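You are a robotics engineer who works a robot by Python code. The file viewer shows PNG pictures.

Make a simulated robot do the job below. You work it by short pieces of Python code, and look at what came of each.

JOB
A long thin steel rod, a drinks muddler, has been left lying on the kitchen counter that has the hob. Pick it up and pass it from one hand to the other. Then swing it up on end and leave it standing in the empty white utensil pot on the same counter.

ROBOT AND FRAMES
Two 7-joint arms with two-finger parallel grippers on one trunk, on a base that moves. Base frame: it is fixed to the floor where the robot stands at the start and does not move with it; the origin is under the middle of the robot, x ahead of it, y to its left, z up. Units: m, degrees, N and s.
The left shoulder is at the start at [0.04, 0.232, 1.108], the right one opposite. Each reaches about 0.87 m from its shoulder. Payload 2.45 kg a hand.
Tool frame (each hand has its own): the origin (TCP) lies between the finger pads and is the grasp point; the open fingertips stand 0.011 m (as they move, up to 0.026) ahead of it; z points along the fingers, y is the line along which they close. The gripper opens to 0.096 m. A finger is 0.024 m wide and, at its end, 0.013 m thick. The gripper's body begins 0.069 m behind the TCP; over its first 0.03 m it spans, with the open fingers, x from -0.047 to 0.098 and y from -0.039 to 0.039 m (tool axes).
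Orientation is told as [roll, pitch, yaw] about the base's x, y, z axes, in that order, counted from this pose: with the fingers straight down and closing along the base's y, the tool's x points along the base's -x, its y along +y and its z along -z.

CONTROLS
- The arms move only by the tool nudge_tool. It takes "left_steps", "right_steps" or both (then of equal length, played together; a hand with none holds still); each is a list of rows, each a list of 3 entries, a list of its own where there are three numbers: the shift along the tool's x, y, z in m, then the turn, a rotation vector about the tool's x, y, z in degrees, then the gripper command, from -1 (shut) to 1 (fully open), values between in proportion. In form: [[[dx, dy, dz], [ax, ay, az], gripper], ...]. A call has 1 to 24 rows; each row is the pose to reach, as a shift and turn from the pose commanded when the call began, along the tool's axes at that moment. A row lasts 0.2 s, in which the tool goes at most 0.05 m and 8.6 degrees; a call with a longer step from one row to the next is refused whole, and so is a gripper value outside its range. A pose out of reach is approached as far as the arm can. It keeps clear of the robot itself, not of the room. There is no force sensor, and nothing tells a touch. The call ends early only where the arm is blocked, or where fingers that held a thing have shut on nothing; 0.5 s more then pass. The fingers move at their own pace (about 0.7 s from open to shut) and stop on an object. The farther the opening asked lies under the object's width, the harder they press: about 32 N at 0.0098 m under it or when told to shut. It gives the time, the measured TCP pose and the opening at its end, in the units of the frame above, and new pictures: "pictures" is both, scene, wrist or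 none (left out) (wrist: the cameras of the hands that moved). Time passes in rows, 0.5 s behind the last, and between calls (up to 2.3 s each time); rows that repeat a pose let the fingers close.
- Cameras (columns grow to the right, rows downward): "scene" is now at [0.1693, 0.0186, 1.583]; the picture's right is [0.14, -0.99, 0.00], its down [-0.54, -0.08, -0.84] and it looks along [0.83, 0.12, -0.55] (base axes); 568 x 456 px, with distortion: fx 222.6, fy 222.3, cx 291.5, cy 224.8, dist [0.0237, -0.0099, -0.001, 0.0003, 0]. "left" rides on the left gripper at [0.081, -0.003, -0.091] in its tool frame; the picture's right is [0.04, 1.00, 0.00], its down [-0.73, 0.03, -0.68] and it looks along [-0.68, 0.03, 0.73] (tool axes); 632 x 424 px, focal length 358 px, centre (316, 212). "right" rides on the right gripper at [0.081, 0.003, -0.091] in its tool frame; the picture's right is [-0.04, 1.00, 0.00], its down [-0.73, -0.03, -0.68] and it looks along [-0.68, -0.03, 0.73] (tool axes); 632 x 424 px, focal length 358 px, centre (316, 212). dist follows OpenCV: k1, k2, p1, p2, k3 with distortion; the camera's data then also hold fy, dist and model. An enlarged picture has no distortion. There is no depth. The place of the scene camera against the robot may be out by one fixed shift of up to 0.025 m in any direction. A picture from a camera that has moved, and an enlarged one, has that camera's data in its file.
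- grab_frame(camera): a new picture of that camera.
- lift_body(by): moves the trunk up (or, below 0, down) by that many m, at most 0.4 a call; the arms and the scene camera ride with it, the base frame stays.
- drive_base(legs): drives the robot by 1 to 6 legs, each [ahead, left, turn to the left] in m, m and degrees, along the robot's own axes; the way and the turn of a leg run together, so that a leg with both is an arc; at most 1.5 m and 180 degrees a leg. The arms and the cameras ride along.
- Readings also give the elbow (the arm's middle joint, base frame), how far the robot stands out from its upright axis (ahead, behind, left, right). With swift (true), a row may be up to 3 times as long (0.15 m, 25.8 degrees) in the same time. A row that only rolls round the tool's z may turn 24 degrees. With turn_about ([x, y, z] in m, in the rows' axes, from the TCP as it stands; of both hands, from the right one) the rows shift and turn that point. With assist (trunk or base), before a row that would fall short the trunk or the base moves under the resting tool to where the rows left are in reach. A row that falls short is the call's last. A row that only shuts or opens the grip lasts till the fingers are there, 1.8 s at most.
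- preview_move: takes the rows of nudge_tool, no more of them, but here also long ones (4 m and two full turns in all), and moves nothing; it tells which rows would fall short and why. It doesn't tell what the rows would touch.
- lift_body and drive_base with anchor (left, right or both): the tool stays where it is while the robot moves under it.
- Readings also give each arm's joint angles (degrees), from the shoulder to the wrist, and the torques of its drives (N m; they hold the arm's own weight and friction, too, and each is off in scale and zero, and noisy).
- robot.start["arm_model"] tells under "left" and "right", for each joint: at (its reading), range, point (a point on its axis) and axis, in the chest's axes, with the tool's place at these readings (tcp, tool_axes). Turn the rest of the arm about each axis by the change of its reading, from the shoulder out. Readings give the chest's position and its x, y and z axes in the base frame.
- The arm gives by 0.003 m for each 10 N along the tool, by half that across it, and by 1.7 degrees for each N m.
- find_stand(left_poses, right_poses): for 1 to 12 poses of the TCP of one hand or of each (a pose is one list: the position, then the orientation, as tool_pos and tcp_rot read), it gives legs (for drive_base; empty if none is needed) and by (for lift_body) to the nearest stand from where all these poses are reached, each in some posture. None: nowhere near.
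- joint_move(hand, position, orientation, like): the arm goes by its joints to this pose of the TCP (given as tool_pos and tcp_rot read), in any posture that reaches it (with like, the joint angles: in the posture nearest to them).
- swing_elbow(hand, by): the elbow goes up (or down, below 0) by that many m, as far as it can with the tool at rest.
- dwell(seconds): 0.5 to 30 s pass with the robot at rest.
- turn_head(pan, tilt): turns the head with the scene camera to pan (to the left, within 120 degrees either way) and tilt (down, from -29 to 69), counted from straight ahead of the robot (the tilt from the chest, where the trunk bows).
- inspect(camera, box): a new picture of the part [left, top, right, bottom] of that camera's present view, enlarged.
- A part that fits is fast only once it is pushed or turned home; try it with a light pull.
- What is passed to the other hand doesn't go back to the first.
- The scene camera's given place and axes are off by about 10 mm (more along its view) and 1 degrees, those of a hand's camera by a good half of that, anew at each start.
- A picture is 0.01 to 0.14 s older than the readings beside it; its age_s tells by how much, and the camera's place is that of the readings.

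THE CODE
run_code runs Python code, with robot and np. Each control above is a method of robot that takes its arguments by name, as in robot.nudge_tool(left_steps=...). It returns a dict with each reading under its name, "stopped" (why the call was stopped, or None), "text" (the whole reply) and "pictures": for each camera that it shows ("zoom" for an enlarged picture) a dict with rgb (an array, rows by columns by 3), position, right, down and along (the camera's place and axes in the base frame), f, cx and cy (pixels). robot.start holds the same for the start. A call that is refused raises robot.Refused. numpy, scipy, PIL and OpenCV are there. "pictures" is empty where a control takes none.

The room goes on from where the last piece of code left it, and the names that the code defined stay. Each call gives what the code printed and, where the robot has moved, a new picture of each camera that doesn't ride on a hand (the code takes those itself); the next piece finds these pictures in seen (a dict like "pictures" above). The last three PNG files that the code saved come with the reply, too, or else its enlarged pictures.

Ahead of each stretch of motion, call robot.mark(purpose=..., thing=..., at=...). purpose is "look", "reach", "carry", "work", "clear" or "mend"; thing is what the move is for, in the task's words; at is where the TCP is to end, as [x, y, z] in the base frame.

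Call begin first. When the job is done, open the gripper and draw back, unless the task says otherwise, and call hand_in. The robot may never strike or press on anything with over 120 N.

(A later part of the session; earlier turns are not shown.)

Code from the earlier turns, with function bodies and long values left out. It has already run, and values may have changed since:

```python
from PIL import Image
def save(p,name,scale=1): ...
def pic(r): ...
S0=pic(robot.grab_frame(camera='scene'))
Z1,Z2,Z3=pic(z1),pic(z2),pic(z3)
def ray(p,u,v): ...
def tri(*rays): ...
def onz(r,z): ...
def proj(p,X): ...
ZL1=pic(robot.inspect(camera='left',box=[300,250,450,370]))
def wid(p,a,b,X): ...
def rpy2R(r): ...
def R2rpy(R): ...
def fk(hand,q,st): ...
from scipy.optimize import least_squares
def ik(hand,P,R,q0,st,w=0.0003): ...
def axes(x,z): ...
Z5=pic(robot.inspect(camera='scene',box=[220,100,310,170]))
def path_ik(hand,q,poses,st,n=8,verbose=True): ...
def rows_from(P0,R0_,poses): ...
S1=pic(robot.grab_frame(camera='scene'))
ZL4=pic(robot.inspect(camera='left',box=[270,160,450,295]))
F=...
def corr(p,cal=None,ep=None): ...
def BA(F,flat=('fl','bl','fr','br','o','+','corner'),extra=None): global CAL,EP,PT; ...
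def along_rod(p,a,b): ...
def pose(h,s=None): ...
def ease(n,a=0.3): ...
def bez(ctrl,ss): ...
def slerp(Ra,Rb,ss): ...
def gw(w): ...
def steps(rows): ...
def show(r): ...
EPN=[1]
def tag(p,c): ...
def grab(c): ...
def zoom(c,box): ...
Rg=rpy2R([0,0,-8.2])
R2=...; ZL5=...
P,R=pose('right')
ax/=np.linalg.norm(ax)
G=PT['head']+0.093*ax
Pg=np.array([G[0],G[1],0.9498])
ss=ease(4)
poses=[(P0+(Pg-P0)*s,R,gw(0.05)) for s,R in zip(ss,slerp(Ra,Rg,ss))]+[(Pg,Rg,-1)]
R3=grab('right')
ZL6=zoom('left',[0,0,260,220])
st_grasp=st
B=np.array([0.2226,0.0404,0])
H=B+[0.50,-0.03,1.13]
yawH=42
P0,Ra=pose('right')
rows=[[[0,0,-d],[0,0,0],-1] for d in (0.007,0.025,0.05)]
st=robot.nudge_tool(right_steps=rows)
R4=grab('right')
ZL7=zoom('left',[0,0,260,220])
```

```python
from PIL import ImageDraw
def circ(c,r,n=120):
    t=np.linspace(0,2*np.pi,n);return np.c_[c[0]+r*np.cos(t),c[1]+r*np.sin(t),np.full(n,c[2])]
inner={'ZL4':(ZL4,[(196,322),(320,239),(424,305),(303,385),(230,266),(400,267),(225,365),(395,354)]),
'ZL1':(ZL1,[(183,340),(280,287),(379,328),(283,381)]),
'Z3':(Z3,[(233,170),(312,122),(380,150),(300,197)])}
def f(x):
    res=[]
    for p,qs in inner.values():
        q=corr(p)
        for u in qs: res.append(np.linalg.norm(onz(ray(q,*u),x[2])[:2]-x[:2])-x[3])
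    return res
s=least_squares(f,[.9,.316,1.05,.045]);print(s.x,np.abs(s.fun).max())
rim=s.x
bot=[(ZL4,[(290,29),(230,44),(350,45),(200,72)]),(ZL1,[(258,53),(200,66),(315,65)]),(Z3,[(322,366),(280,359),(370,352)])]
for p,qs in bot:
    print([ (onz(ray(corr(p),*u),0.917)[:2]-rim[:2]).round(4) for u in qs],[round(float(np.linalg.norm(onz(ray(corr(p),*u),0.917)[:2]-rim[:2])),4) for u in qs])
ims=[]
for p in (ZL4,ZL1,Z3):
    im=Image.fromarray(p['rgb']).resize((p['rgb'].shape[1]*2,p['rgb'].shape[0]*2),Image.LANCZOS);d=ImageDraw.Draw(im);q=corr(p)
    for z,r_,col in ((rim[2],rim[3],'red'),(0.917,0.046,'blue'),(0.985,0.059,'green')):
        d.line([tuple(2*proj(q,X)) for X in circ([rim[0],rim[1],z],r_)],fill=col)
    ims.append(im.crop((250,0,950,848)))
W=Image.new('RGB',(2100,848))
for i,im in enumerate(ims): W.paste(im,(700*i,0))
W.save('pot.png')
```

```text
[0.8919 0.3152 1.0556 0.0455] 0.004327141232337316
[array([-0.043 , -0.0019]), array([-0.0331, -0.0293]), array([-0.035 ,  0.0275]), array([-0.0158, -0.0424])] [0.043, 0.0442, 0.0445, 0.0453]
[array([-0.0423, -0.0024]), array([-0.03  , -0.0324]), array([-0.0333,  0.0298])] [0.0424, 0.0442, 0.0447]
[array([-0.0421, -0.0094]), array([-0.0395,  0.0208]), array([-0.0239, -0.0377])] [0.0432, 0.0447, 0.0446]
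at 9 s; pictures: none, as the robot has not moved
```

View /workdir/runs/start0/pot.png

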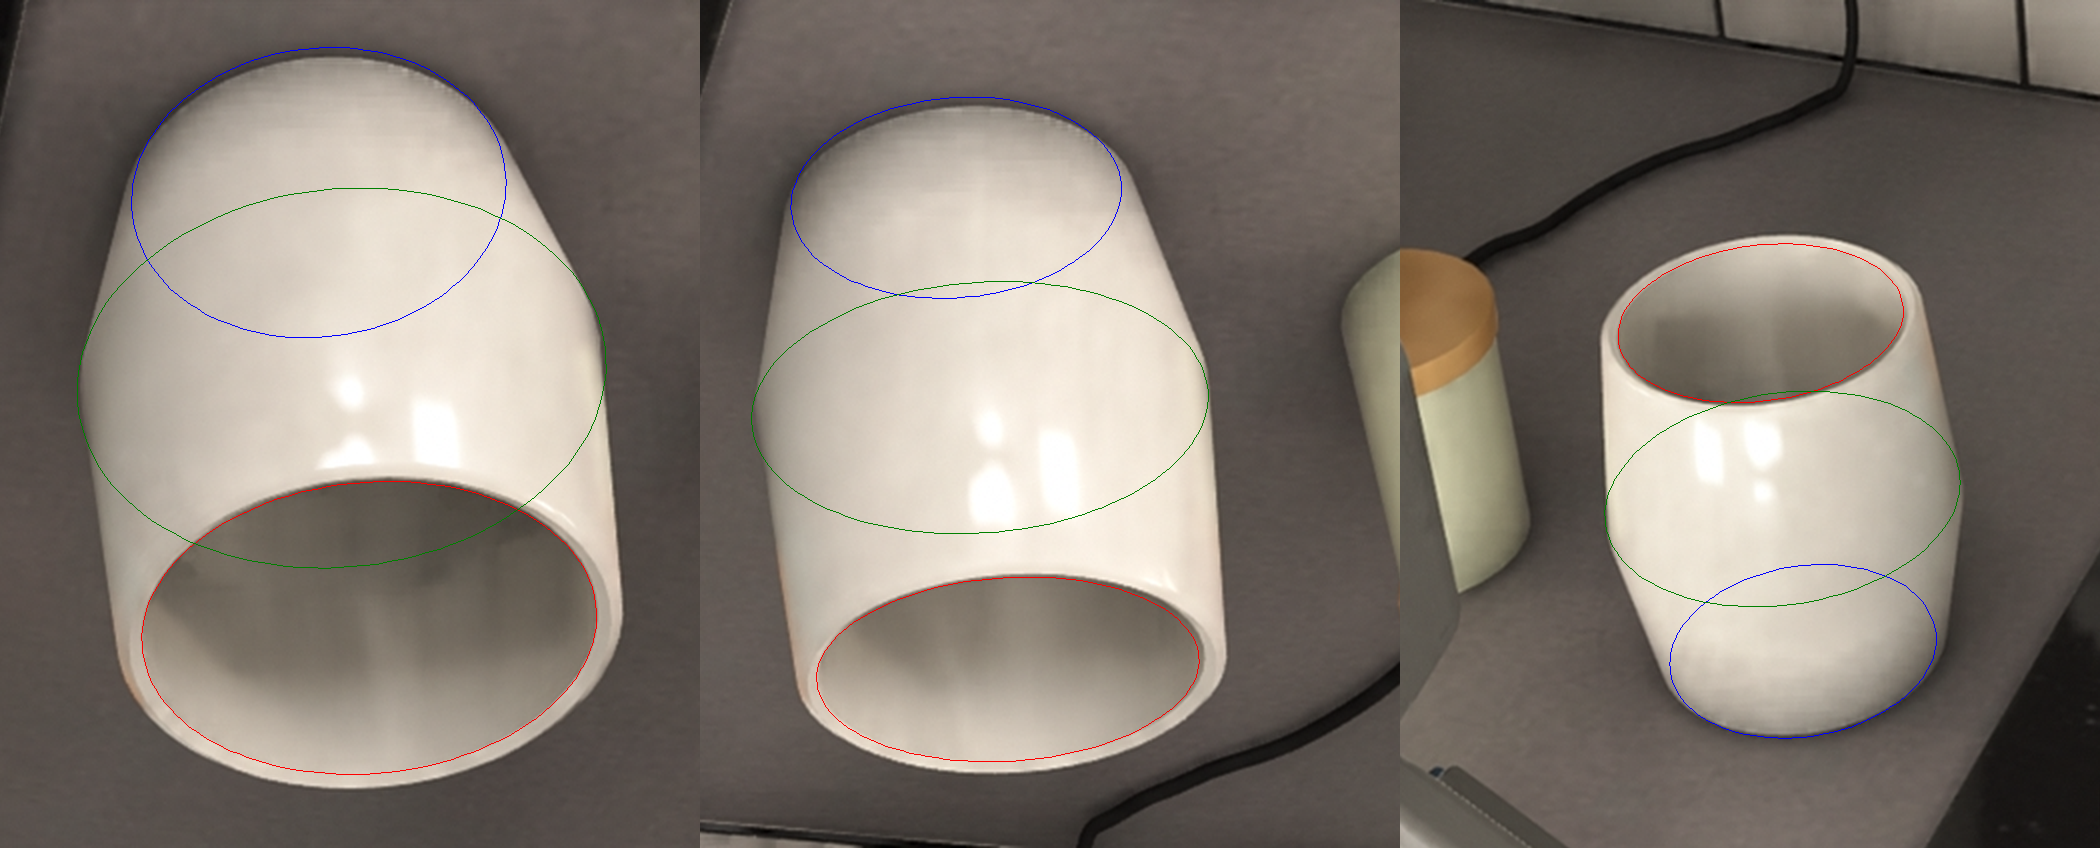

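```python
Pg_,Rg_=pose('right',st_grasp)
head_t=Rg_.T@(PT['head']-Pg_);ax_t=Rg_.T@ax;print(head_t,ax_t)
head_t[1]=0;ax_t[1]=0;ax_t/=np.linalg.norm(ax_t)
RH=rpy2R([0,0,yawH]);d=RH@ax_t;headH=H+RH@head_t;GL=headH+0.20*d
zl=np.cross(d,[0,0,1]);zl/=np.linalg.norm(zl);RL=axes(d,zl);preL=GL-0.075*zl
print(d,zl,GL,preL)
n=22
Pl,Rl=pose('left');Pr,Rr=pose('right')
ss=ease(n,0.2)
lposes=list(zip(bez([Pl,preL-0.07*zl+[0,0,0.01],preL],ss),slerp(Rl,RL,ss),[gw(0.096-0.046*s) for s in ss]))
sr=np.r_[ease(16),np.ones(n-16)]
rposes=list(zip(bez([Pr,Pr+[0,0,0.09],H],sr),slerp(Rr,RH,sr),[-1]*n))
lrows=rows_from(Pl,Rl,lposes);rrows=rows_from(Pr,Rr,rposes)
print(steps(lrows),steps(rrows))
for P,R,g in lposes[::3]: print(P,'cam',P+R@[.1,0,-.091],'wrist',P+R@[0,0,-.205])
pv=robot.preview_move(left_steps=lrows,right_steps=rrows)['text'];print(pv)
if pv.startswith('every') and steps(lrows)[1]<8.6:
    robot.mark(purpose='carry',thing='muddler, to pass it to the left hand',at=H.tolist())
    st=robot.nudge_tool(left_steps=lrows,right_steps=rrows);show(st);EPN[0]+=1
    R5=grab('right');save(R5,'r.png',2);L5=grab('left');save(L5,'l.png',2);S5=zoom('scene',[150,170,450,410]);save(S5,'s.png',2)
```

```text
[ 0.0943 -0.002   0.0101] [-0.9992  0.0046  0.0394]
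[ 0.7426  0.6686 -0.0394] [ 0.6691 -0.7431  0.    ] [0.801 0.081 1.112] [0.7508 0.1367 1.112 ]
(np.float64(0.0121), np.float64(7.87)) (np.float64(0.0117), np.float64(3.98))
[0.6255 0.248  1.256 ] cam [0.5239 0.2495 1.3451] wrist [0.6217 0.2468 1.4609]
[0.6386 0.2379 1.2342] cam [0.5223 0.2566 1.3005] wrist [0.5897 0.2267 1.433 ]
[0.6565 0.2238 1.2062] cam [0.5349 0.271  1.2415] wrist [0.5507 0.215  1.3816]
[0.6753 0.2085 1.1794] cam [0.565  0.2863 1.1877] wrist [0.5245 0.2198 1.3178]
[0.6951 0.1914 1.1544] cam [0.6111 0.2969 1.1442] wrist [0.5188 0.237  1.2486]
[0.7162 0.172  1.1324] cam [0.669  0.2976 1.1154] wrist [0.5382 0.2604 1.1825]
[0.7387 0.1498 1.1165] cam [0.7317 0.2843 1.105 ] wrist [0.5822 0.2815 1.1304]
[0.7508 0.1367 1.112 ] cam [0.7642 0.2712 1.1081] wrist [0.6136 0.2891 1.112 ]
every row is in reach
stopped None
clock 14.4
left_tool_pos [0.7494, 0.1358, 1.1139]
left_tcp_rot [90.2, -2.7, -137.7]
left_gripper_width 0.0507
left_joint angles [104.8, 62.5, -98.9, 128.5, -7.8, -18.1, 13.4]
left_joint torques [12.88, -0.55, 8.81, 0.19, -0.34, -0.21, -0.01]
left_elbow [0.4481, 0.5645, 1.1357]
right_tool_pos [0.7238, 0.0094, 1.1291]
right_tcp_rot [0.2, 0.1, 42.1]
right_gripper_width 0.0228
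right_joint angles [124.8, 16.0, -93.3, 78.6, -63.3, 99.9, -157.9]
right_joint torques [20.84, 0.98, 7.2, -2.13, 0.11, 0.0, -0.16]
right_elbow [0.5584, -0.2552, 1.2703]
chest position [0.2489, 0.0413, 1.1089]
at 14 s; pictures: scene, r.png, l.png, s.png
```

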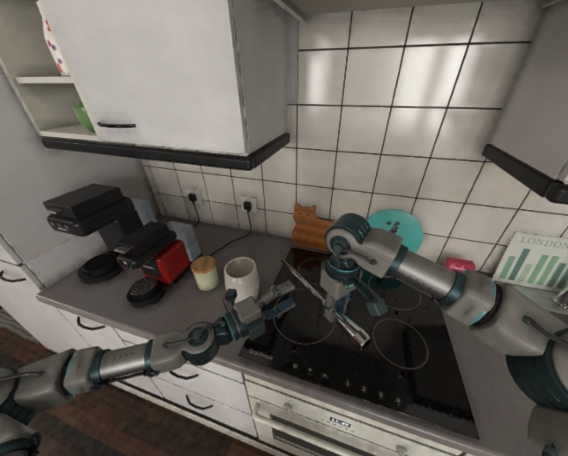

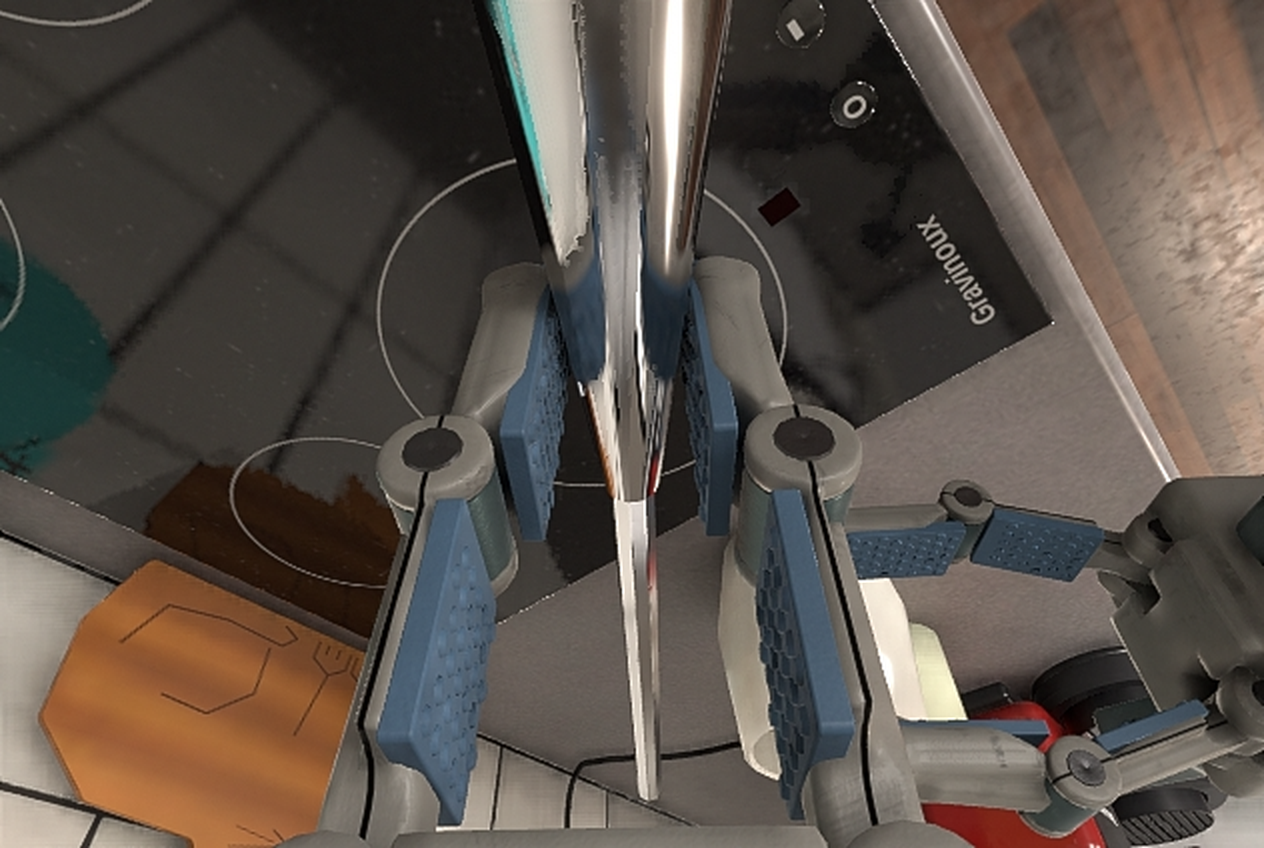

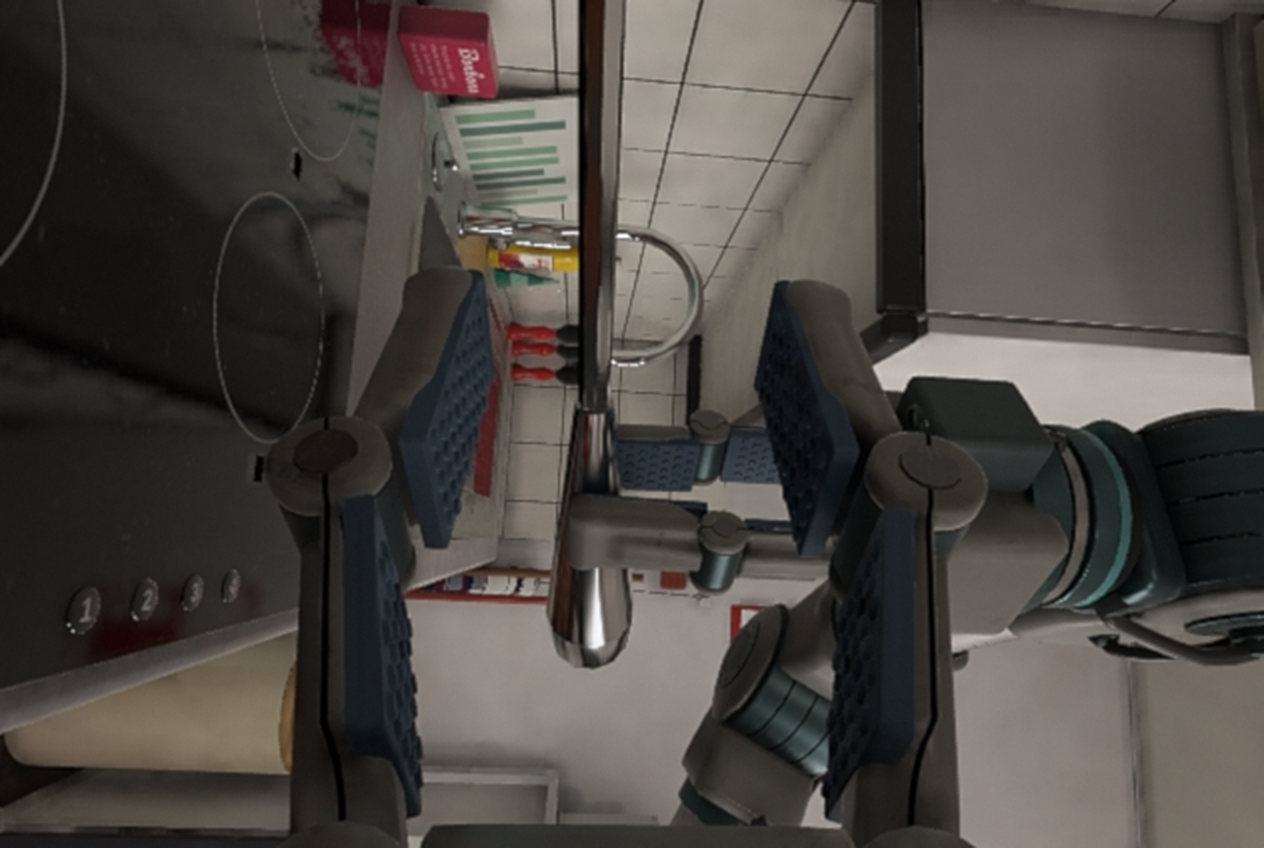

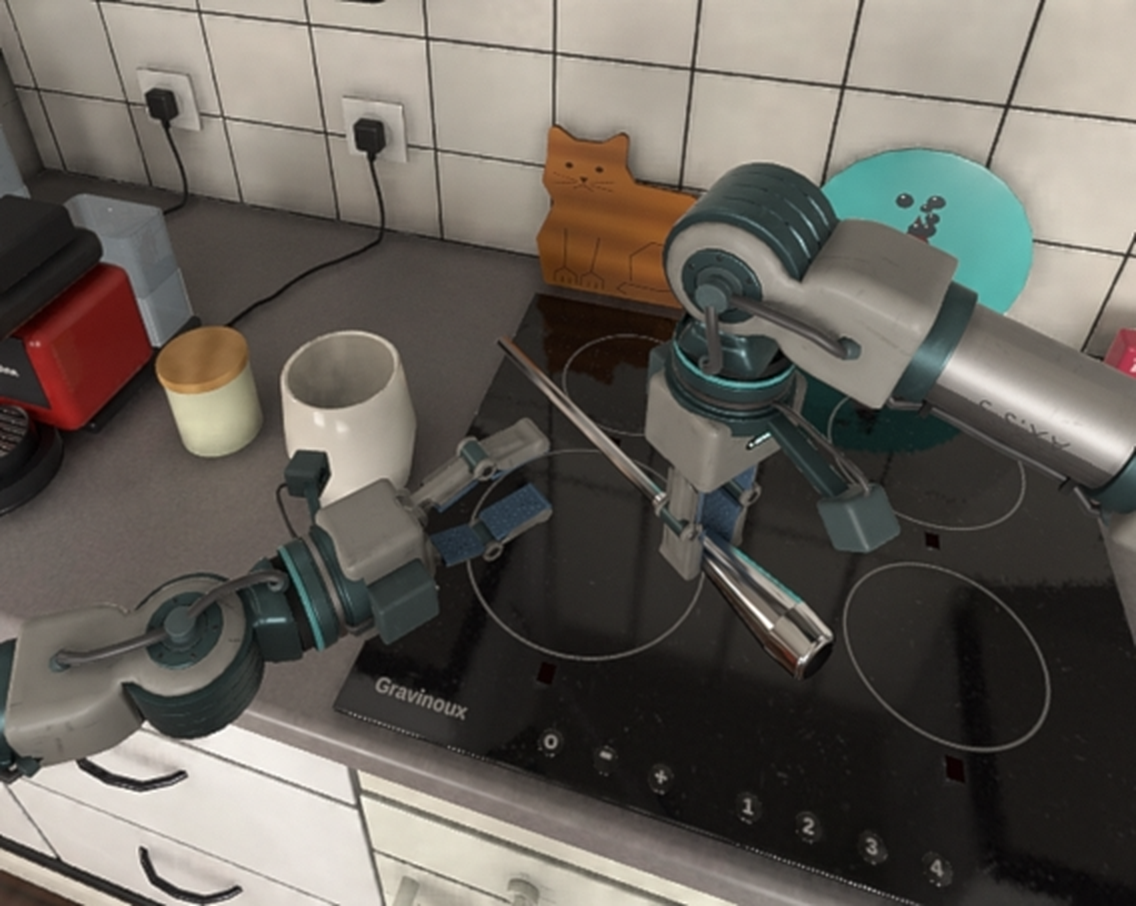

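```python
def plane(p,pts):
    q=corr(p);D=np.array([ray(q,u/2,v/2)[1] for u,v in pts]);n=np.linalg.svd(D)[2][-1];return q['position'],n
def line2(a,b):
    d=np.cross(a[1],b[1]);d/=np.linalg.norm(d)
    X=np.linalg.solve(np.array([a[1],b[1],d]),[a[1]@a[0],b[1]@b[0],d@a[0]]);return X,d
X,d2=line2(plane(L5,[(601,2),(594,405),(589,620)]),plane(R5,[(603,0),(632.5,500),(649,797)]))
if d2@d<0:d2=-d2
Pl,Rl=pose('left');Pr,Rr=pose('right')
Xc=X+d2*((GL-X)@d2);print(Xc,d2,GL,d);print('in left tool',Rl.T@(Xc-Pl),Rl.T@d2);print('in right tool',Rr.T@(Xc-Pr),Rr.T@d2)
for nm,p,u in (('neckL',L5,(594,407)),('neckR',R5,(632.5,495)),('tipR',R5,(649,796)),('tipS',S5,(502,340)),('headS',S5,(816,660))):
    Y,e=tri(ray(corr(p),u[0]/2,u[1]/2),(Xc,d2));print(nm,(Y-Xc)@d2,e)
print('shaft dia',wid(corr(L5),(579/2,0),(623/2,0),tri(ray(corr(L5),300,1),(Xc,d2))[0]))
```

```text
[0.8019 0.0797 1.1069] [ 0.7404  0.6712 -0.0368] [0.801 0.081 1.112] [ 0.7426  0.6686 -0.0394]
in left tool [ 0.0014 -0.0072  0.0768] [0.9999 0.0104 0.0019]
in right tool [-0.1051 -0.0003  0.022 ] [-0.9994  0.0015  0.035 ]
neckL -0.06631406034468375 [0.0001, 0.0001]
neckR -0.0541754470307328 [0.0001, 0.0001]
tipR 0.155739144592504 [0.0001, 0.0001]
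tipS 0.1372387192300278 [0.0004, 0.0004]
headS -0.19461566324679952 [0.0008, 0.0008]
shaft dia 0.009066201793000673
at 14 s; pictures: none, as the robot has not moved
```

```python
sh=np.array([0.001,-0.0068,0.0768-0.010]);ss=ease(5)
rows=[[[sh[0]*s,sh[1]*min(1,s*1.8),sh[2]*s],[0,0,0.6*s],gw(0.05)] for s in ss]
rows.append([rows[-1][0],rows[-1][1],-1])
robot.mark(purpose='reach',thing='muddler shaft, to take it over with the left hand',at=(Pl+Rl@sh).tolist())
st=robot.nudge_tool(left_steps=rows);show(st);EPN[0]+=1
R6=grab('right');save(R6,'r.png',2);L6=grab('left');save(L6,'l.png',2);S6=zoom('scene',[220,220,400,370]);save(S6,'s.png',2)
st_both=st
```

```text
stopped None
clock 16.4
left_tool_pos [0.7943, 0.0877, 1.1081]
left_tcp_rot [90.2, -1.9, -137.7]
left_gripper_width 0.0091
left_joint angles [101.8, 50.9, -97.0, 118.9, -8.5, -20.3, 13.2]
left_joint torques [14.5, -0.86, 9.37, 0.56, -0.52, 0.16, 0.05]
left_elbow [0.5016, 0.5178, 1.1294]
right_tool_pos [0.7239, 0.0098, 1.1288]
right_tcp_rot [0.1, 0.1, 42.2]
right_gripper_width 0.0228
right_joint angles [124.8, 15.9, -93.3, 78.6, -63.3, 99.9, -157.9]
right_joint torques [20.88, 1.04, 6.31, -2.22, -0.16, -0.19, -0.07]
right_elbow [0.5584, -0.2552, 1.2703]
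chest position [0.2493, 0.041, 1.1089]
at 16 s; pictures: scene, r.png, l.png, s.png
```

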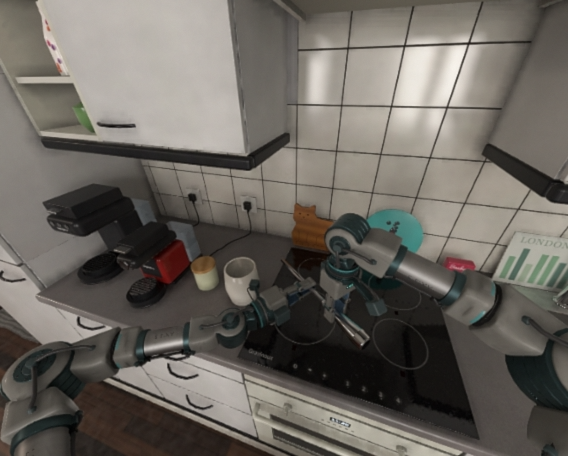

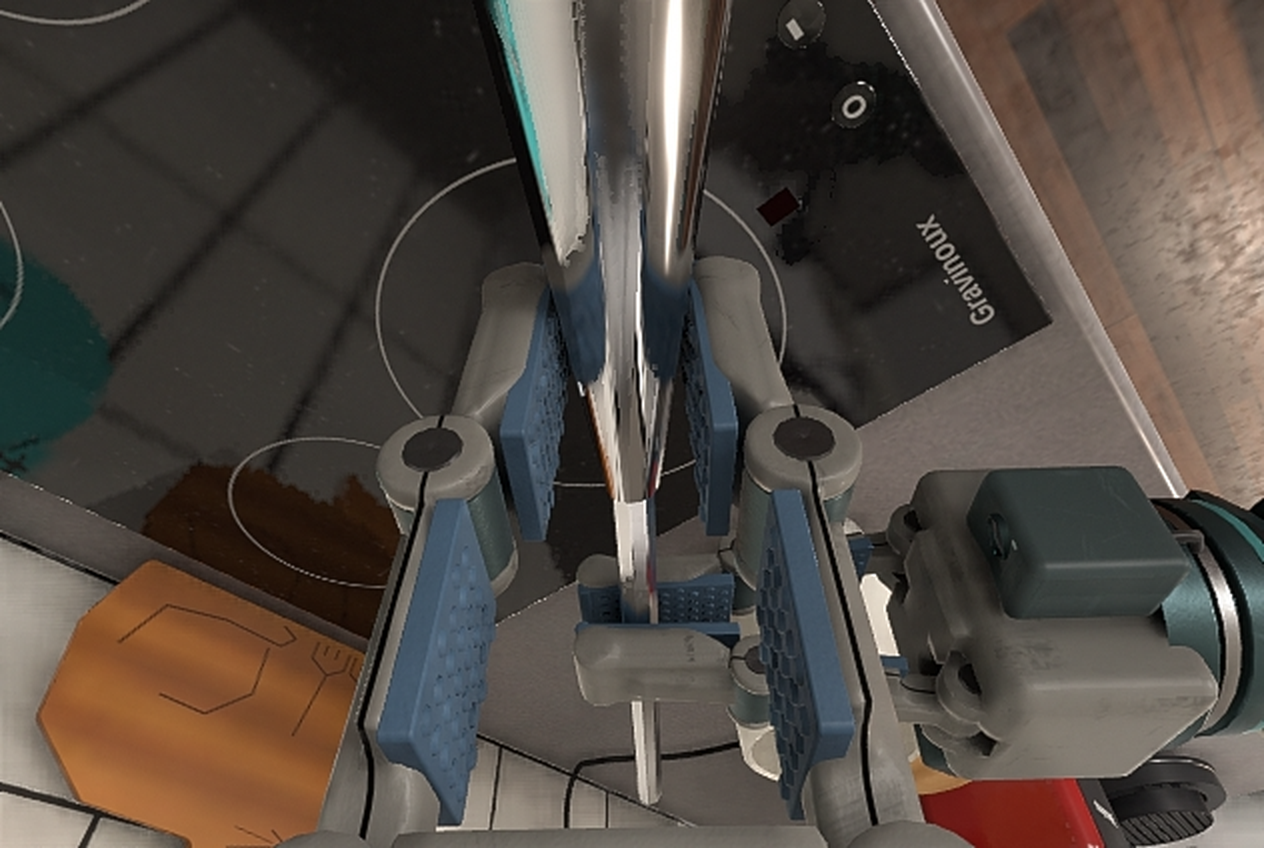

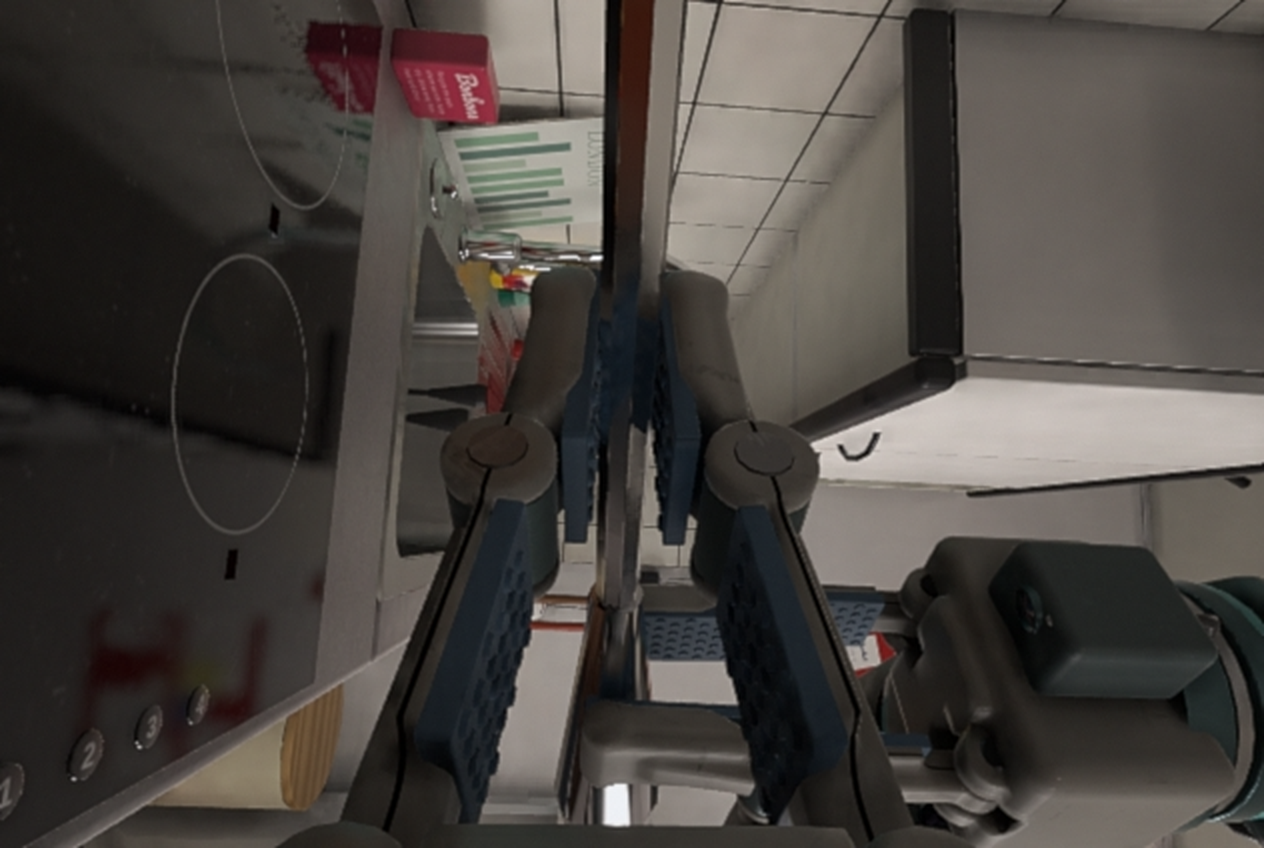

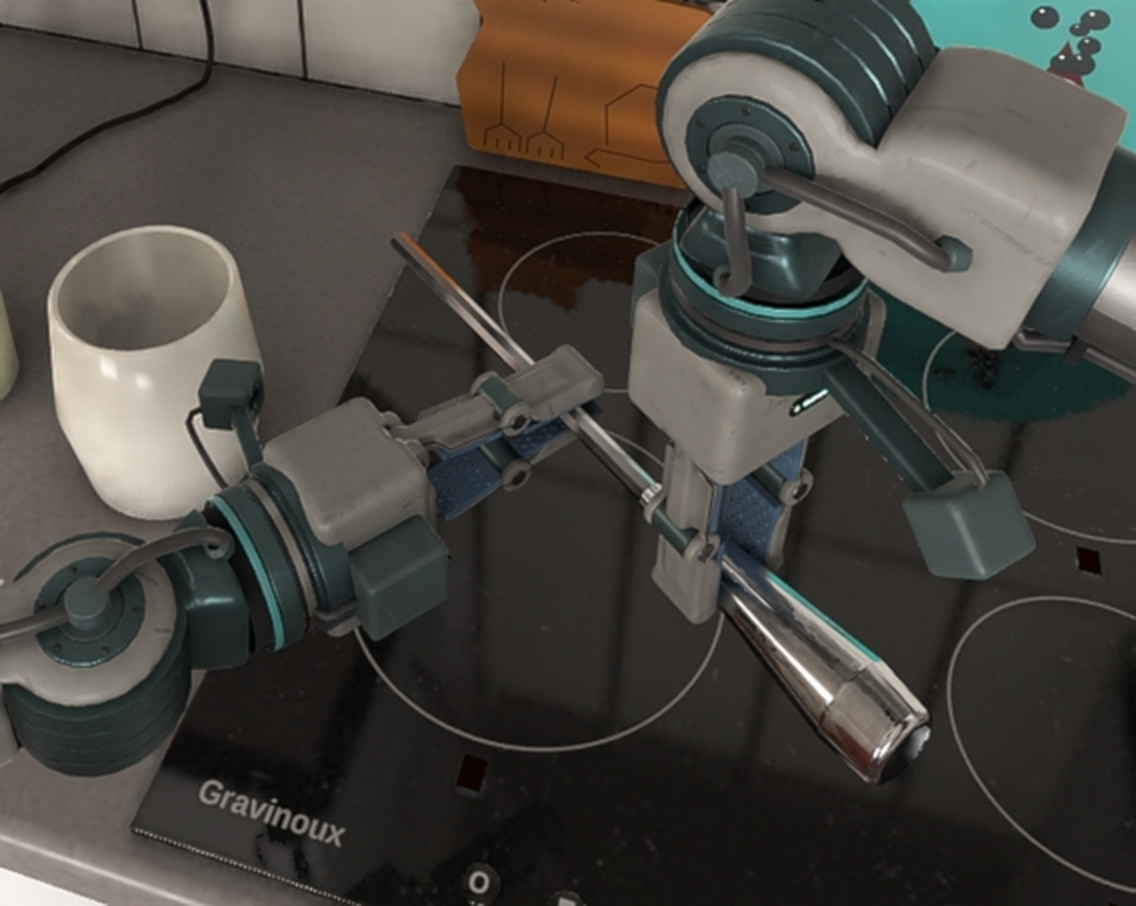

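```python
Pr,Rr=pose('right');Pend=np.array([0.66,-0.17,1.20]);Rend=rpy2R([0,0,35])
ss=ease(9)
Ps=bez([Pr,Pr+[0,0,0.09],Pr+[0,0,0.09],Pr+[0,-0.01,0.075],Pend],ss)
poses=[(Pr,Rr,gw(0.07))]+[(P,R,gw(min(0.096,0.07+0.1*s))) for P,R,s in zip(Ps,slerp(Rr,Rend,ss),ss)]
print(Ps-Pr)
rows=rows_from(Pr,Rr,poses);rows[0][0]=[0,0,0];rows[0][1]=[0,0,0];print(steps(rows))
pv=robot.preview_move(right_steps=rows)['text'];print(pv)
if pv.startswith('every'):
    robot.mark(purpose='clear',thing='muddler, now in the left hand',at=Pend.tolist())
    st=robot.nudge_tool(right_steps=rows);show(st);EPN[0]+=1
    R7=grab('right');save(R7,'r.png',2);L7=grab('left');save(L7,'l.png',2);S7=zoom('scene',[220,220,400,370]);save(S7,'s.png',2)
    st7=st
```

```text
[[-0.     -0.      0.0117]
 [-0.     -0.0002  0.04  ]
 [-0.0015 -0.0058  0.0751]
 [-0.0126 -0.0395  0.0792]
 [-0.0249 -0.0741  0.0763]
 [-0.0374 -0.1086  0.0739]
 [-0.0499 -0.1425  0.0723]
 [-0.0598 -0.1689  0.0715]
 [-0.0639 -0.1798  0.0712]]
(np.float64(0.0368), np.float64(1.01))
every row is in reach
stopped None
clock 19.9
left_tool_pos [0.7938, 0.0857, 1.1084]
left_tcp_rot [90.0, -1.7, -137.8]
left_gripper_width 0.0091
left_joint angles [101.7, 51.0, -96.9, 118.8, -8.6, -20.1, 13.2]
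left_joint torques [15.66, -0.28, 9.62, 0.44, -0.39, -0.17, 0.08]
left_elbow [0.4987, 0.5183, 1.13]
right_tool_pos [0.6588, -0.1692, 1.1992]
right_tcp_rot [-0.1, -0.2, 34.9]
right_gripper_width 0.096
right_joint angles [133.8, 42.3, -90.6, 94.5, -58.7, 111.5, -156.9]
right_joint torques [17.3, -3.8, 6.28, -2.01, 0.04, 0.08, -0.12]
right_elbow [0.476, -0.402, 1.2764]
chest position [0.248, 0.04, 1.1083]
at 20 s; pictures: scene, r.png, l.png, s.png
```

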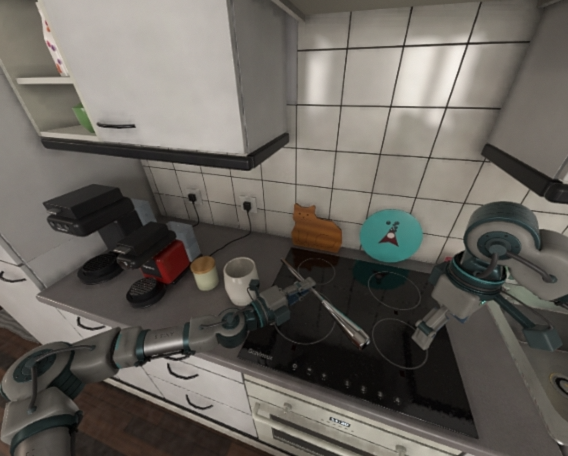

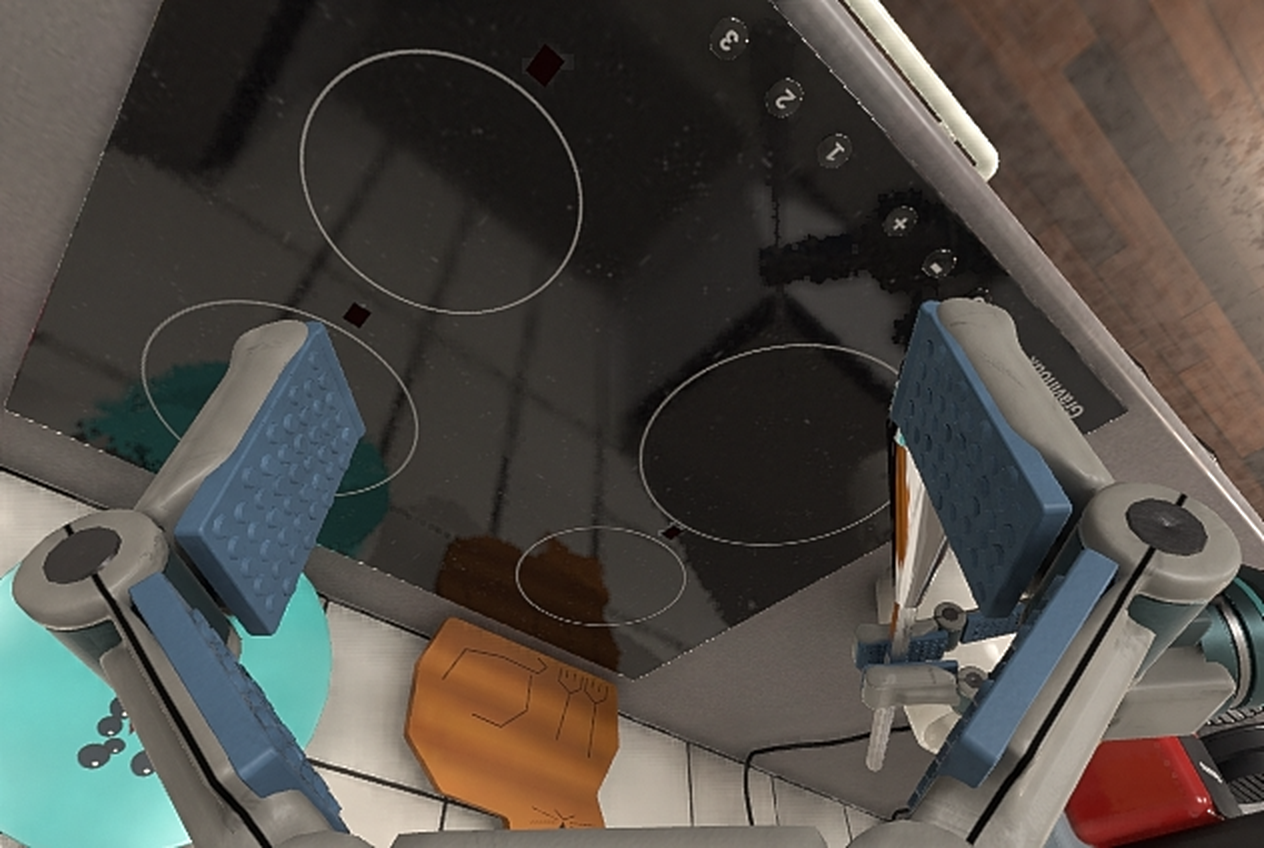

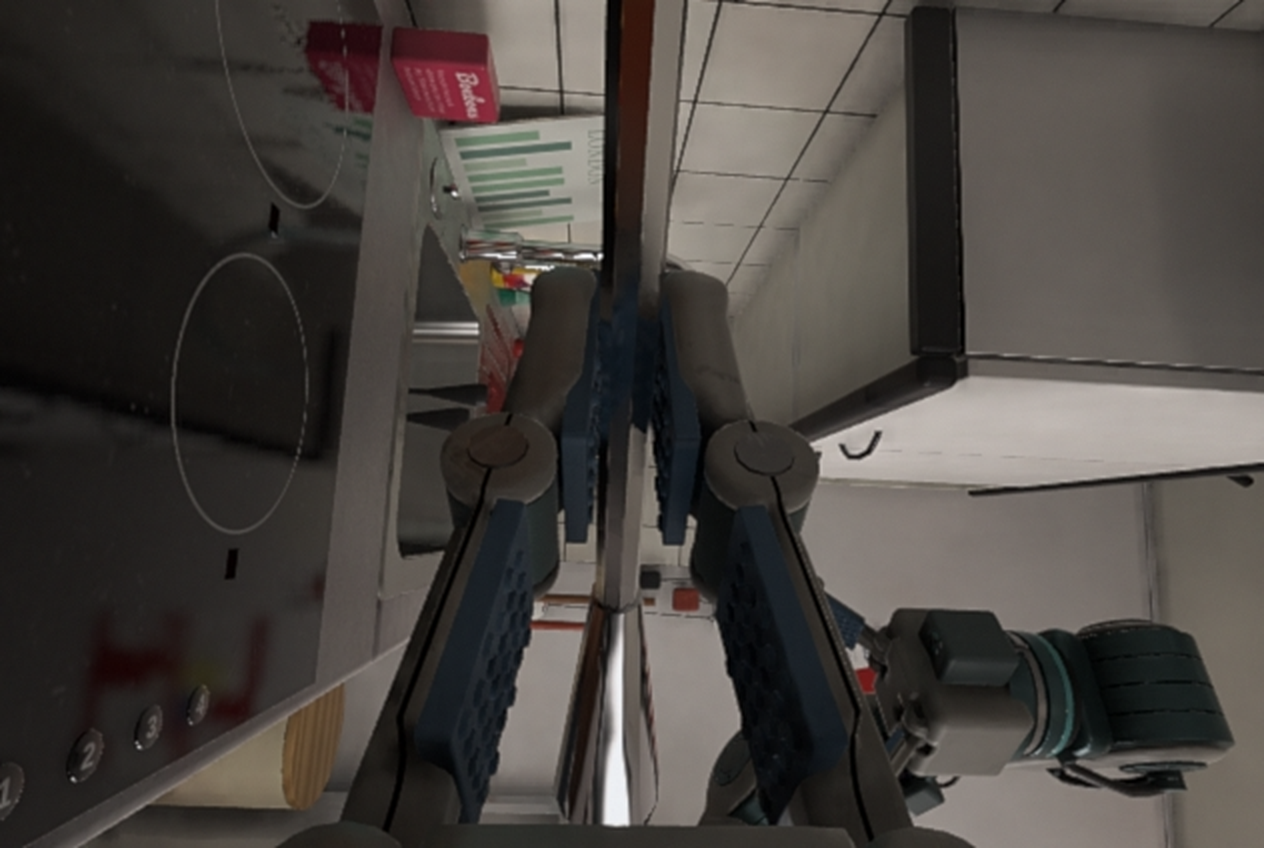

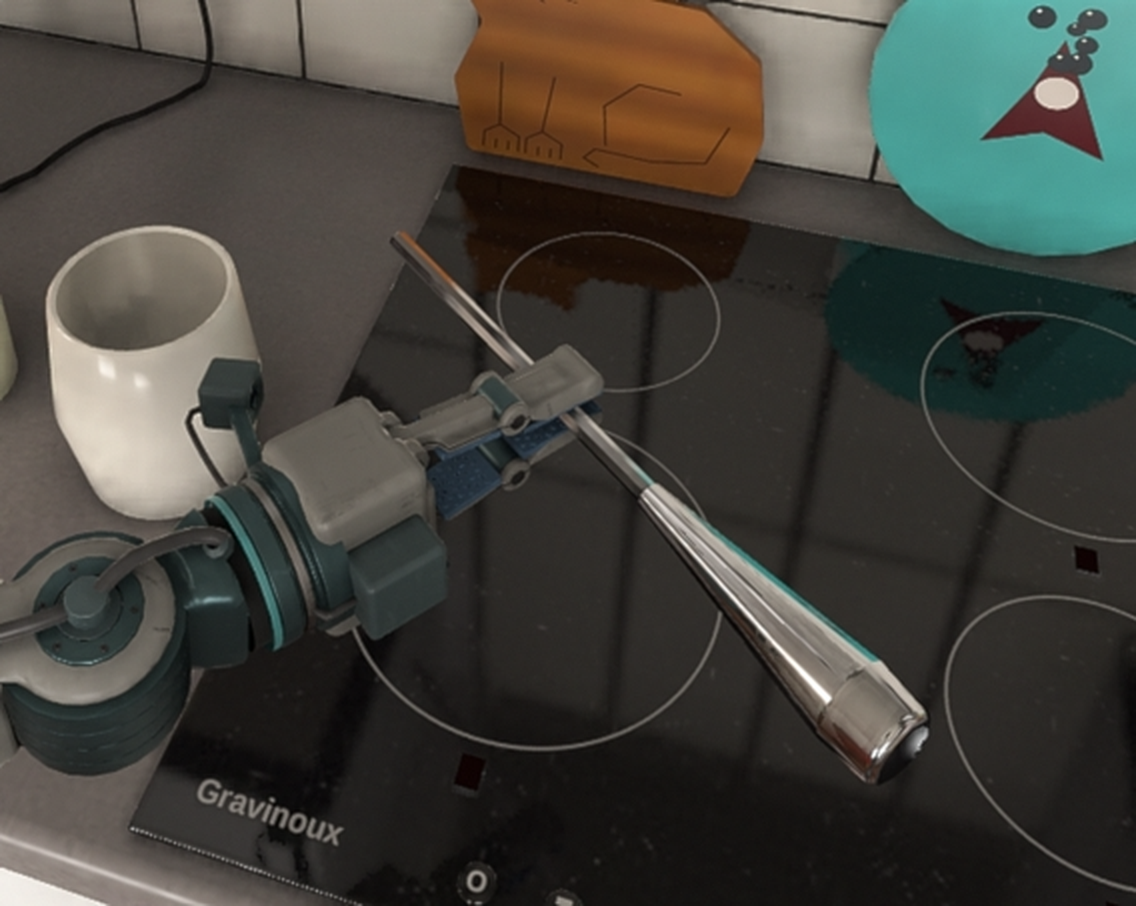

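```python
Pl,Rl=pose('left')
pL=plane(L7,[(646,2),(636,200),(617,590),(608,795)]);pS=plane(S7,[(397,237),(650,491),(915,742)]);pR=plane(R7,[(874,768),(884,710),(901,615)])
for a,b in ((pL,pS),(pL,pR)):
    X,dd=line2(a,b)
    if dd@Rl[:,0]<0: dd=-dd
    X=X+dd*((Pl-X)@dd);print(Rl.T@(X-Pl),Rl.T@dd)
    for nm,p,u in (('neckS',S7,(650,491)),('tipS',S7,(397,237)),('headS',S7,(908,748)),('fingerS',S7,(556,392)),('neckL',L7,(616,596)),('tipR',R7,(874,765))):
        Y,e=tri(ray(corr(p),u[0]/2,u[1]/2),(X,dd));print('  ',nm,round((Y-X)@dd,4),e)
print('rail',tri(ray(corr(Z5),243,314),ray(corr(S1),497/2,340/2)),tri(ray(corr(S0),185/2,270/2),ray(corr(S1),92/2,298/2)))
print('pot from scene now',onz(ray(corr(S7),142/2,287/2),rim[2]))
Z8=zoom('scene',[215,245,275,310])
```

```text
[0.0002 0.0002 0.0099] [ 0.9998 -0.0037 -0.0188]
   neckS -0.06 [0.0007, 0.0007]
   tipS 0.1385 [0.0004, 0.0004]
   headS -0.1944 [0.0012, 0.0012]
   fingerS 0.0054 [0.0004, 0.0004]
   neckL -0.0698 [0.0001, 0.0001]
   tipR 0.1419 [0.0005, 0.0005]
[0.0001 0.0001 0.0077] [ 0.9999 -0.0035 -0.0129]
   neckS -0.0606 [0.0004, 0.0004]
   tipS 0.138 [0.001, 0.001]
   headS -0.1948 [0.0002, 0.0002]
   fingerS 0.0048 [0.0013, 0.0013]
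   neckL -0.0658 [0.0001, 0.0001]
   tipR 0.1435 [0.0001, 0.0001]
rail (array([0.9331, 0.2592, 1.3777]), [0.0035, 0.0035]) (array([1.035 , 1.0098, 1.3782]), [0.0001, 0.0001])
pot from scene now [0.8951 0.3156 1.0556]
at 20 s; pictures: 069_zoom.png
```

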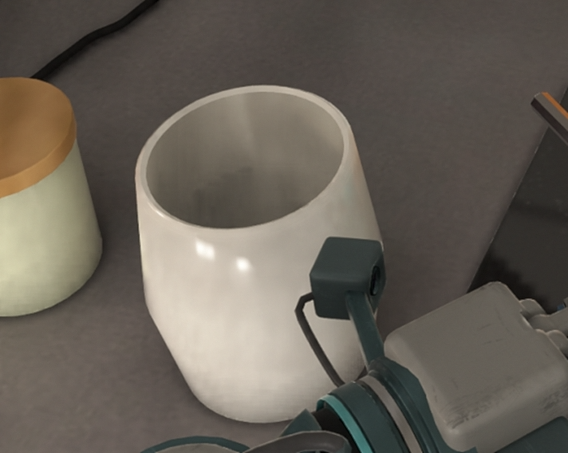

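```python
a_t=np.array([1,-0.0036,-0.014]);a_t/=np.linalg.norm(a_t);c_t=np.array([0,0,0.009]);h_t=c_t-0.200*a_t;t_t=c_t+0.133*a_t
Mrod=axes(a_t,[0,0,1])
def tool_for(headpos,tilt,yaw=-15):
    fw=np.array([np.cos(np.radians(yaw)),np.sin(np.radians(yaw)),0]);t=np.radians(tilt)
    up=np.array([0,0,1])*np.cos(t)-fw*np.sin(t);z=fw*np.cos(t)+np.array([0,0,1])*np.sin(t)
    zz=np.array([0,0,1.]);zz-=a_t*(zz@a_t);zz/=np.linalg.norm(zz)
    R=np.c_[up,np.cross(z,up),z]@np.c_[a_t,np.cross(zz,a_t),zz].T
    return np.array(headpos)-R@h_t,R
pc=np.array([0.8925,0.3153])
Pa,Ra=tool_for([*pc,1.082],9)
Pl,Rl=pose('left');n=18;ss=ease(n,0.25)
Ps=bez([Pl,Pl+[0,0.01,0.11],Pa+[-0.03,-0.12,0.02],Pa],ss);Rs=slerp(Rl,Ra,ss)
def cup_clear(X):
    nn=np.array([0.9897,-0.143,0]);tt=np.array([0.143,0.9897,0]);v=X-np.array([0.90,0.23,1.375])
    return np.linalg.norm([max(0,-v@nn),max(0,-v@tt),max(0,-v[2])])
def pot_clear(X): return np.hypot(max(0,np.linalg.norm(X[:2]-pc)-0.06),max(0,X[2]-1.056))
for P,R in zip(Ps,Rs):
    h=P+R@h_t;t=P+R@t_t;print(P,'head',h,'tip',t,round(cup_clear(t),3),round(cup_clear(P+R@[.1,0,-.07]),3),round(pot_clear(h),3),round(pot_clear(P+R@[.1,-.02,-.09]),3))
rows=rows_from(Pl,Rl,[(P,R,-1) for P,R in zip(Ps,Rs)]);print(steps(rows))
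Pe,Re=tool_for([*pc,0.925],0)
print(robot.preview_move(left_steps=rows+rows_from(Pl,Rl,[(Pe,Re,-1),(Pe-Re[:,2]*0.15,Re,-1)]))['text'])
```

```text
[0.7938 0.0862 1.1132] head [ 0.6548 -0.058   1.1152] tip [0.8964 0.1711 1.1118] 0.27 0.275 0.387 0.078
[0.794  0.088  1.1249] head [ 0.6579 -0.0587  1.1155] tip [0.8949 0.1747 1.1308] 0.25 0.259 0.386 0.087
[0.7947 0.092  1.1418] head [ 0.6638 -0.0573  1.1157] tip [0.8925 0.1809 1.1588] 0.222 0.235 0.382 0.105
[0.7963 0.0991 1.1617] head [ 0.6728 -0.0517  1.1154] tip [0.8895 0.1893 1.1919] 0.188 0.208 0.372 0.13
[0.7986 0.1091 1.1817] head [ 0.6843 -0.041   1.1144] tip [0.8861 0.1994 1.2257] 0.153 0.182 0.357 0.158
[0.8016 0.1215 1.2004] head [ 0.6978 -0.0258  1.1128] tip [0.8825 0.2104 1.2577] 0.12 0.16 0.338 0.185
[0.8052 0.1359 1.2174] head [ 0.713  -0.0064  1.1106] tip [0.8788 0.222  1.2874] 0.09 0.143 0.313 0.211
[0.8093 0.1521 1.2325] head [0.7297 0.017  1.1079] tip [0.875  0.234  1.3145] 0.066 0.132 0.285 0.235
[0.8139 0.1698 1.2458] head [0.7475 0.0438 1.1048] tip [0.871  0.2461 1.3387] 0.048 0.125 0.253 0.257
[0.8187 0.1887 1.257 ] head [0.7663 0.0738 1.1015] tip [0.8669 0.2583 1.3598] 0.04 0.123 0.217 0.275
[0.8239 0.2087 1.2661] head [0.7858 0.1066 1.098 ] tip [0.8628 0.2703 1.3776] 0.043 0.124 0.179 0.291
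[0.8292 0.2295 1.2732] head [0.8057 0.1417 1.0946] tip [0.8587 0.282  1.3919] 0.048 0.127 0.14 0.304
[0.8347 0.2508 1.278 ] head [0.8258 0.1788 1.0913] tip [0.8546 0.2934 1.4026] 0.054 0.131 0.098 0.313
[0.8402 0.2725 1.2807] head [0.8457 0.2173 1.0882] tip [0.8507 0.3043 1.4096] 0.059 0.135 0.058 0.319
[0.8454 0.293  1.2813] head [0.8641 0.2545 1.0856] tip [0.8473 0.3141 1.4128] 0.064 0.138 0.03 0.322
[0.8497 0.3098 1.2803] head [0.8789 0.2857 1.0836] tip [0.8446 0.3218 1.4129] 0.068 0.141 0.028 0.322
[0.8525 0.3211 1.279 ] head [0.8886 0.3067 1.0824] tip [0.8428 0.3268 1.4117] 0.07 0.142 0.026 0.321
[0.8537 0.3257 1.2783] head [0.8925 0.3153 1.082 ] tip [0.8422 0.3288 1.4109] 0.071 0.143 0.026 0.32
(np.float64(0.0226), np.float64(6.64))
every row is in reach
at 20 s; pictures: scene
```

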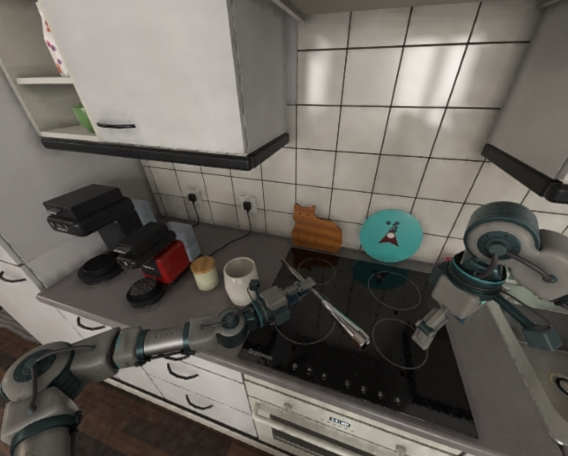

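```python
Ps=bez([Pl,Pl+[-0.015,0.01,0.11],Pa+[-0.045,-0.12,0.02],Pa],ss)
print(min(cup_clear(P+R@t_t) for P,R in zip(Ps,Rs)),min(pot_clear(P+R@h_t) for P,R in zip(Ps,Rs)))
rows=rows_from(Pl,Rl,[(P,R,-1) for P,R in zip(Ps,Rs)]);print(steps(rows))
pv=robot.preview_move(left_steps=rows)['text'];print(pv)
if pv.startswith('every'):
    robot.mark(purpose='carry',thing='muddler, swung up on end into the white utensil pot',at=Pe.tolist())
    st=robot.nudge_tool(left_steps=rows);show(st);EPN[0]+=1
    R8=grab('right');save(R8,'r.png',2);L8=grab('left');save(L8,'l.png',2);S8=zoom('scene',[130,140,340,310]);save(S8,'s.png',2)
    st8=st
```

```text
0.0495028189042502 0.026000000000000023
(np.float64(0.0227), np.float64(6.64))
every row is in reach
stopped None
clock 24.0
left_tool_pos [0.8565, 0.327, 1.2764]
left_tcp_rot [179.7, 81.8, -15.6]
left_gripper_width 0.0091
left_joint angles [143.3, 62.6, -124.9, 109.8, 6.0, -26.4, -76.5]
left_joint torques [12.63, -7.96, 9.39, -2.73, -0.63, -0.16, 0.07]
left_elbow [0.3973, 0.5625, 1.2305]
right_tool_pos [0.6582, -0.1679, 1.1997]
right_tcp_rot [-0.2, -0.2, 34.9]
right_gripper_width 0.096
right_joint angles [133.8, 42.4, -90.6, 94.6, -58.7, 111.5, -156.8]
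right_joint torques [17.0, -3.05, 6.54, -2.14, 0.06, 0.03, -0.14]
right_elbow [0.476, -0.402, 1.2764]
chest position [0.2475, 0.0409, 1.1084]
at 24 s; pictures: scene, r.png, l.png, s.png
```

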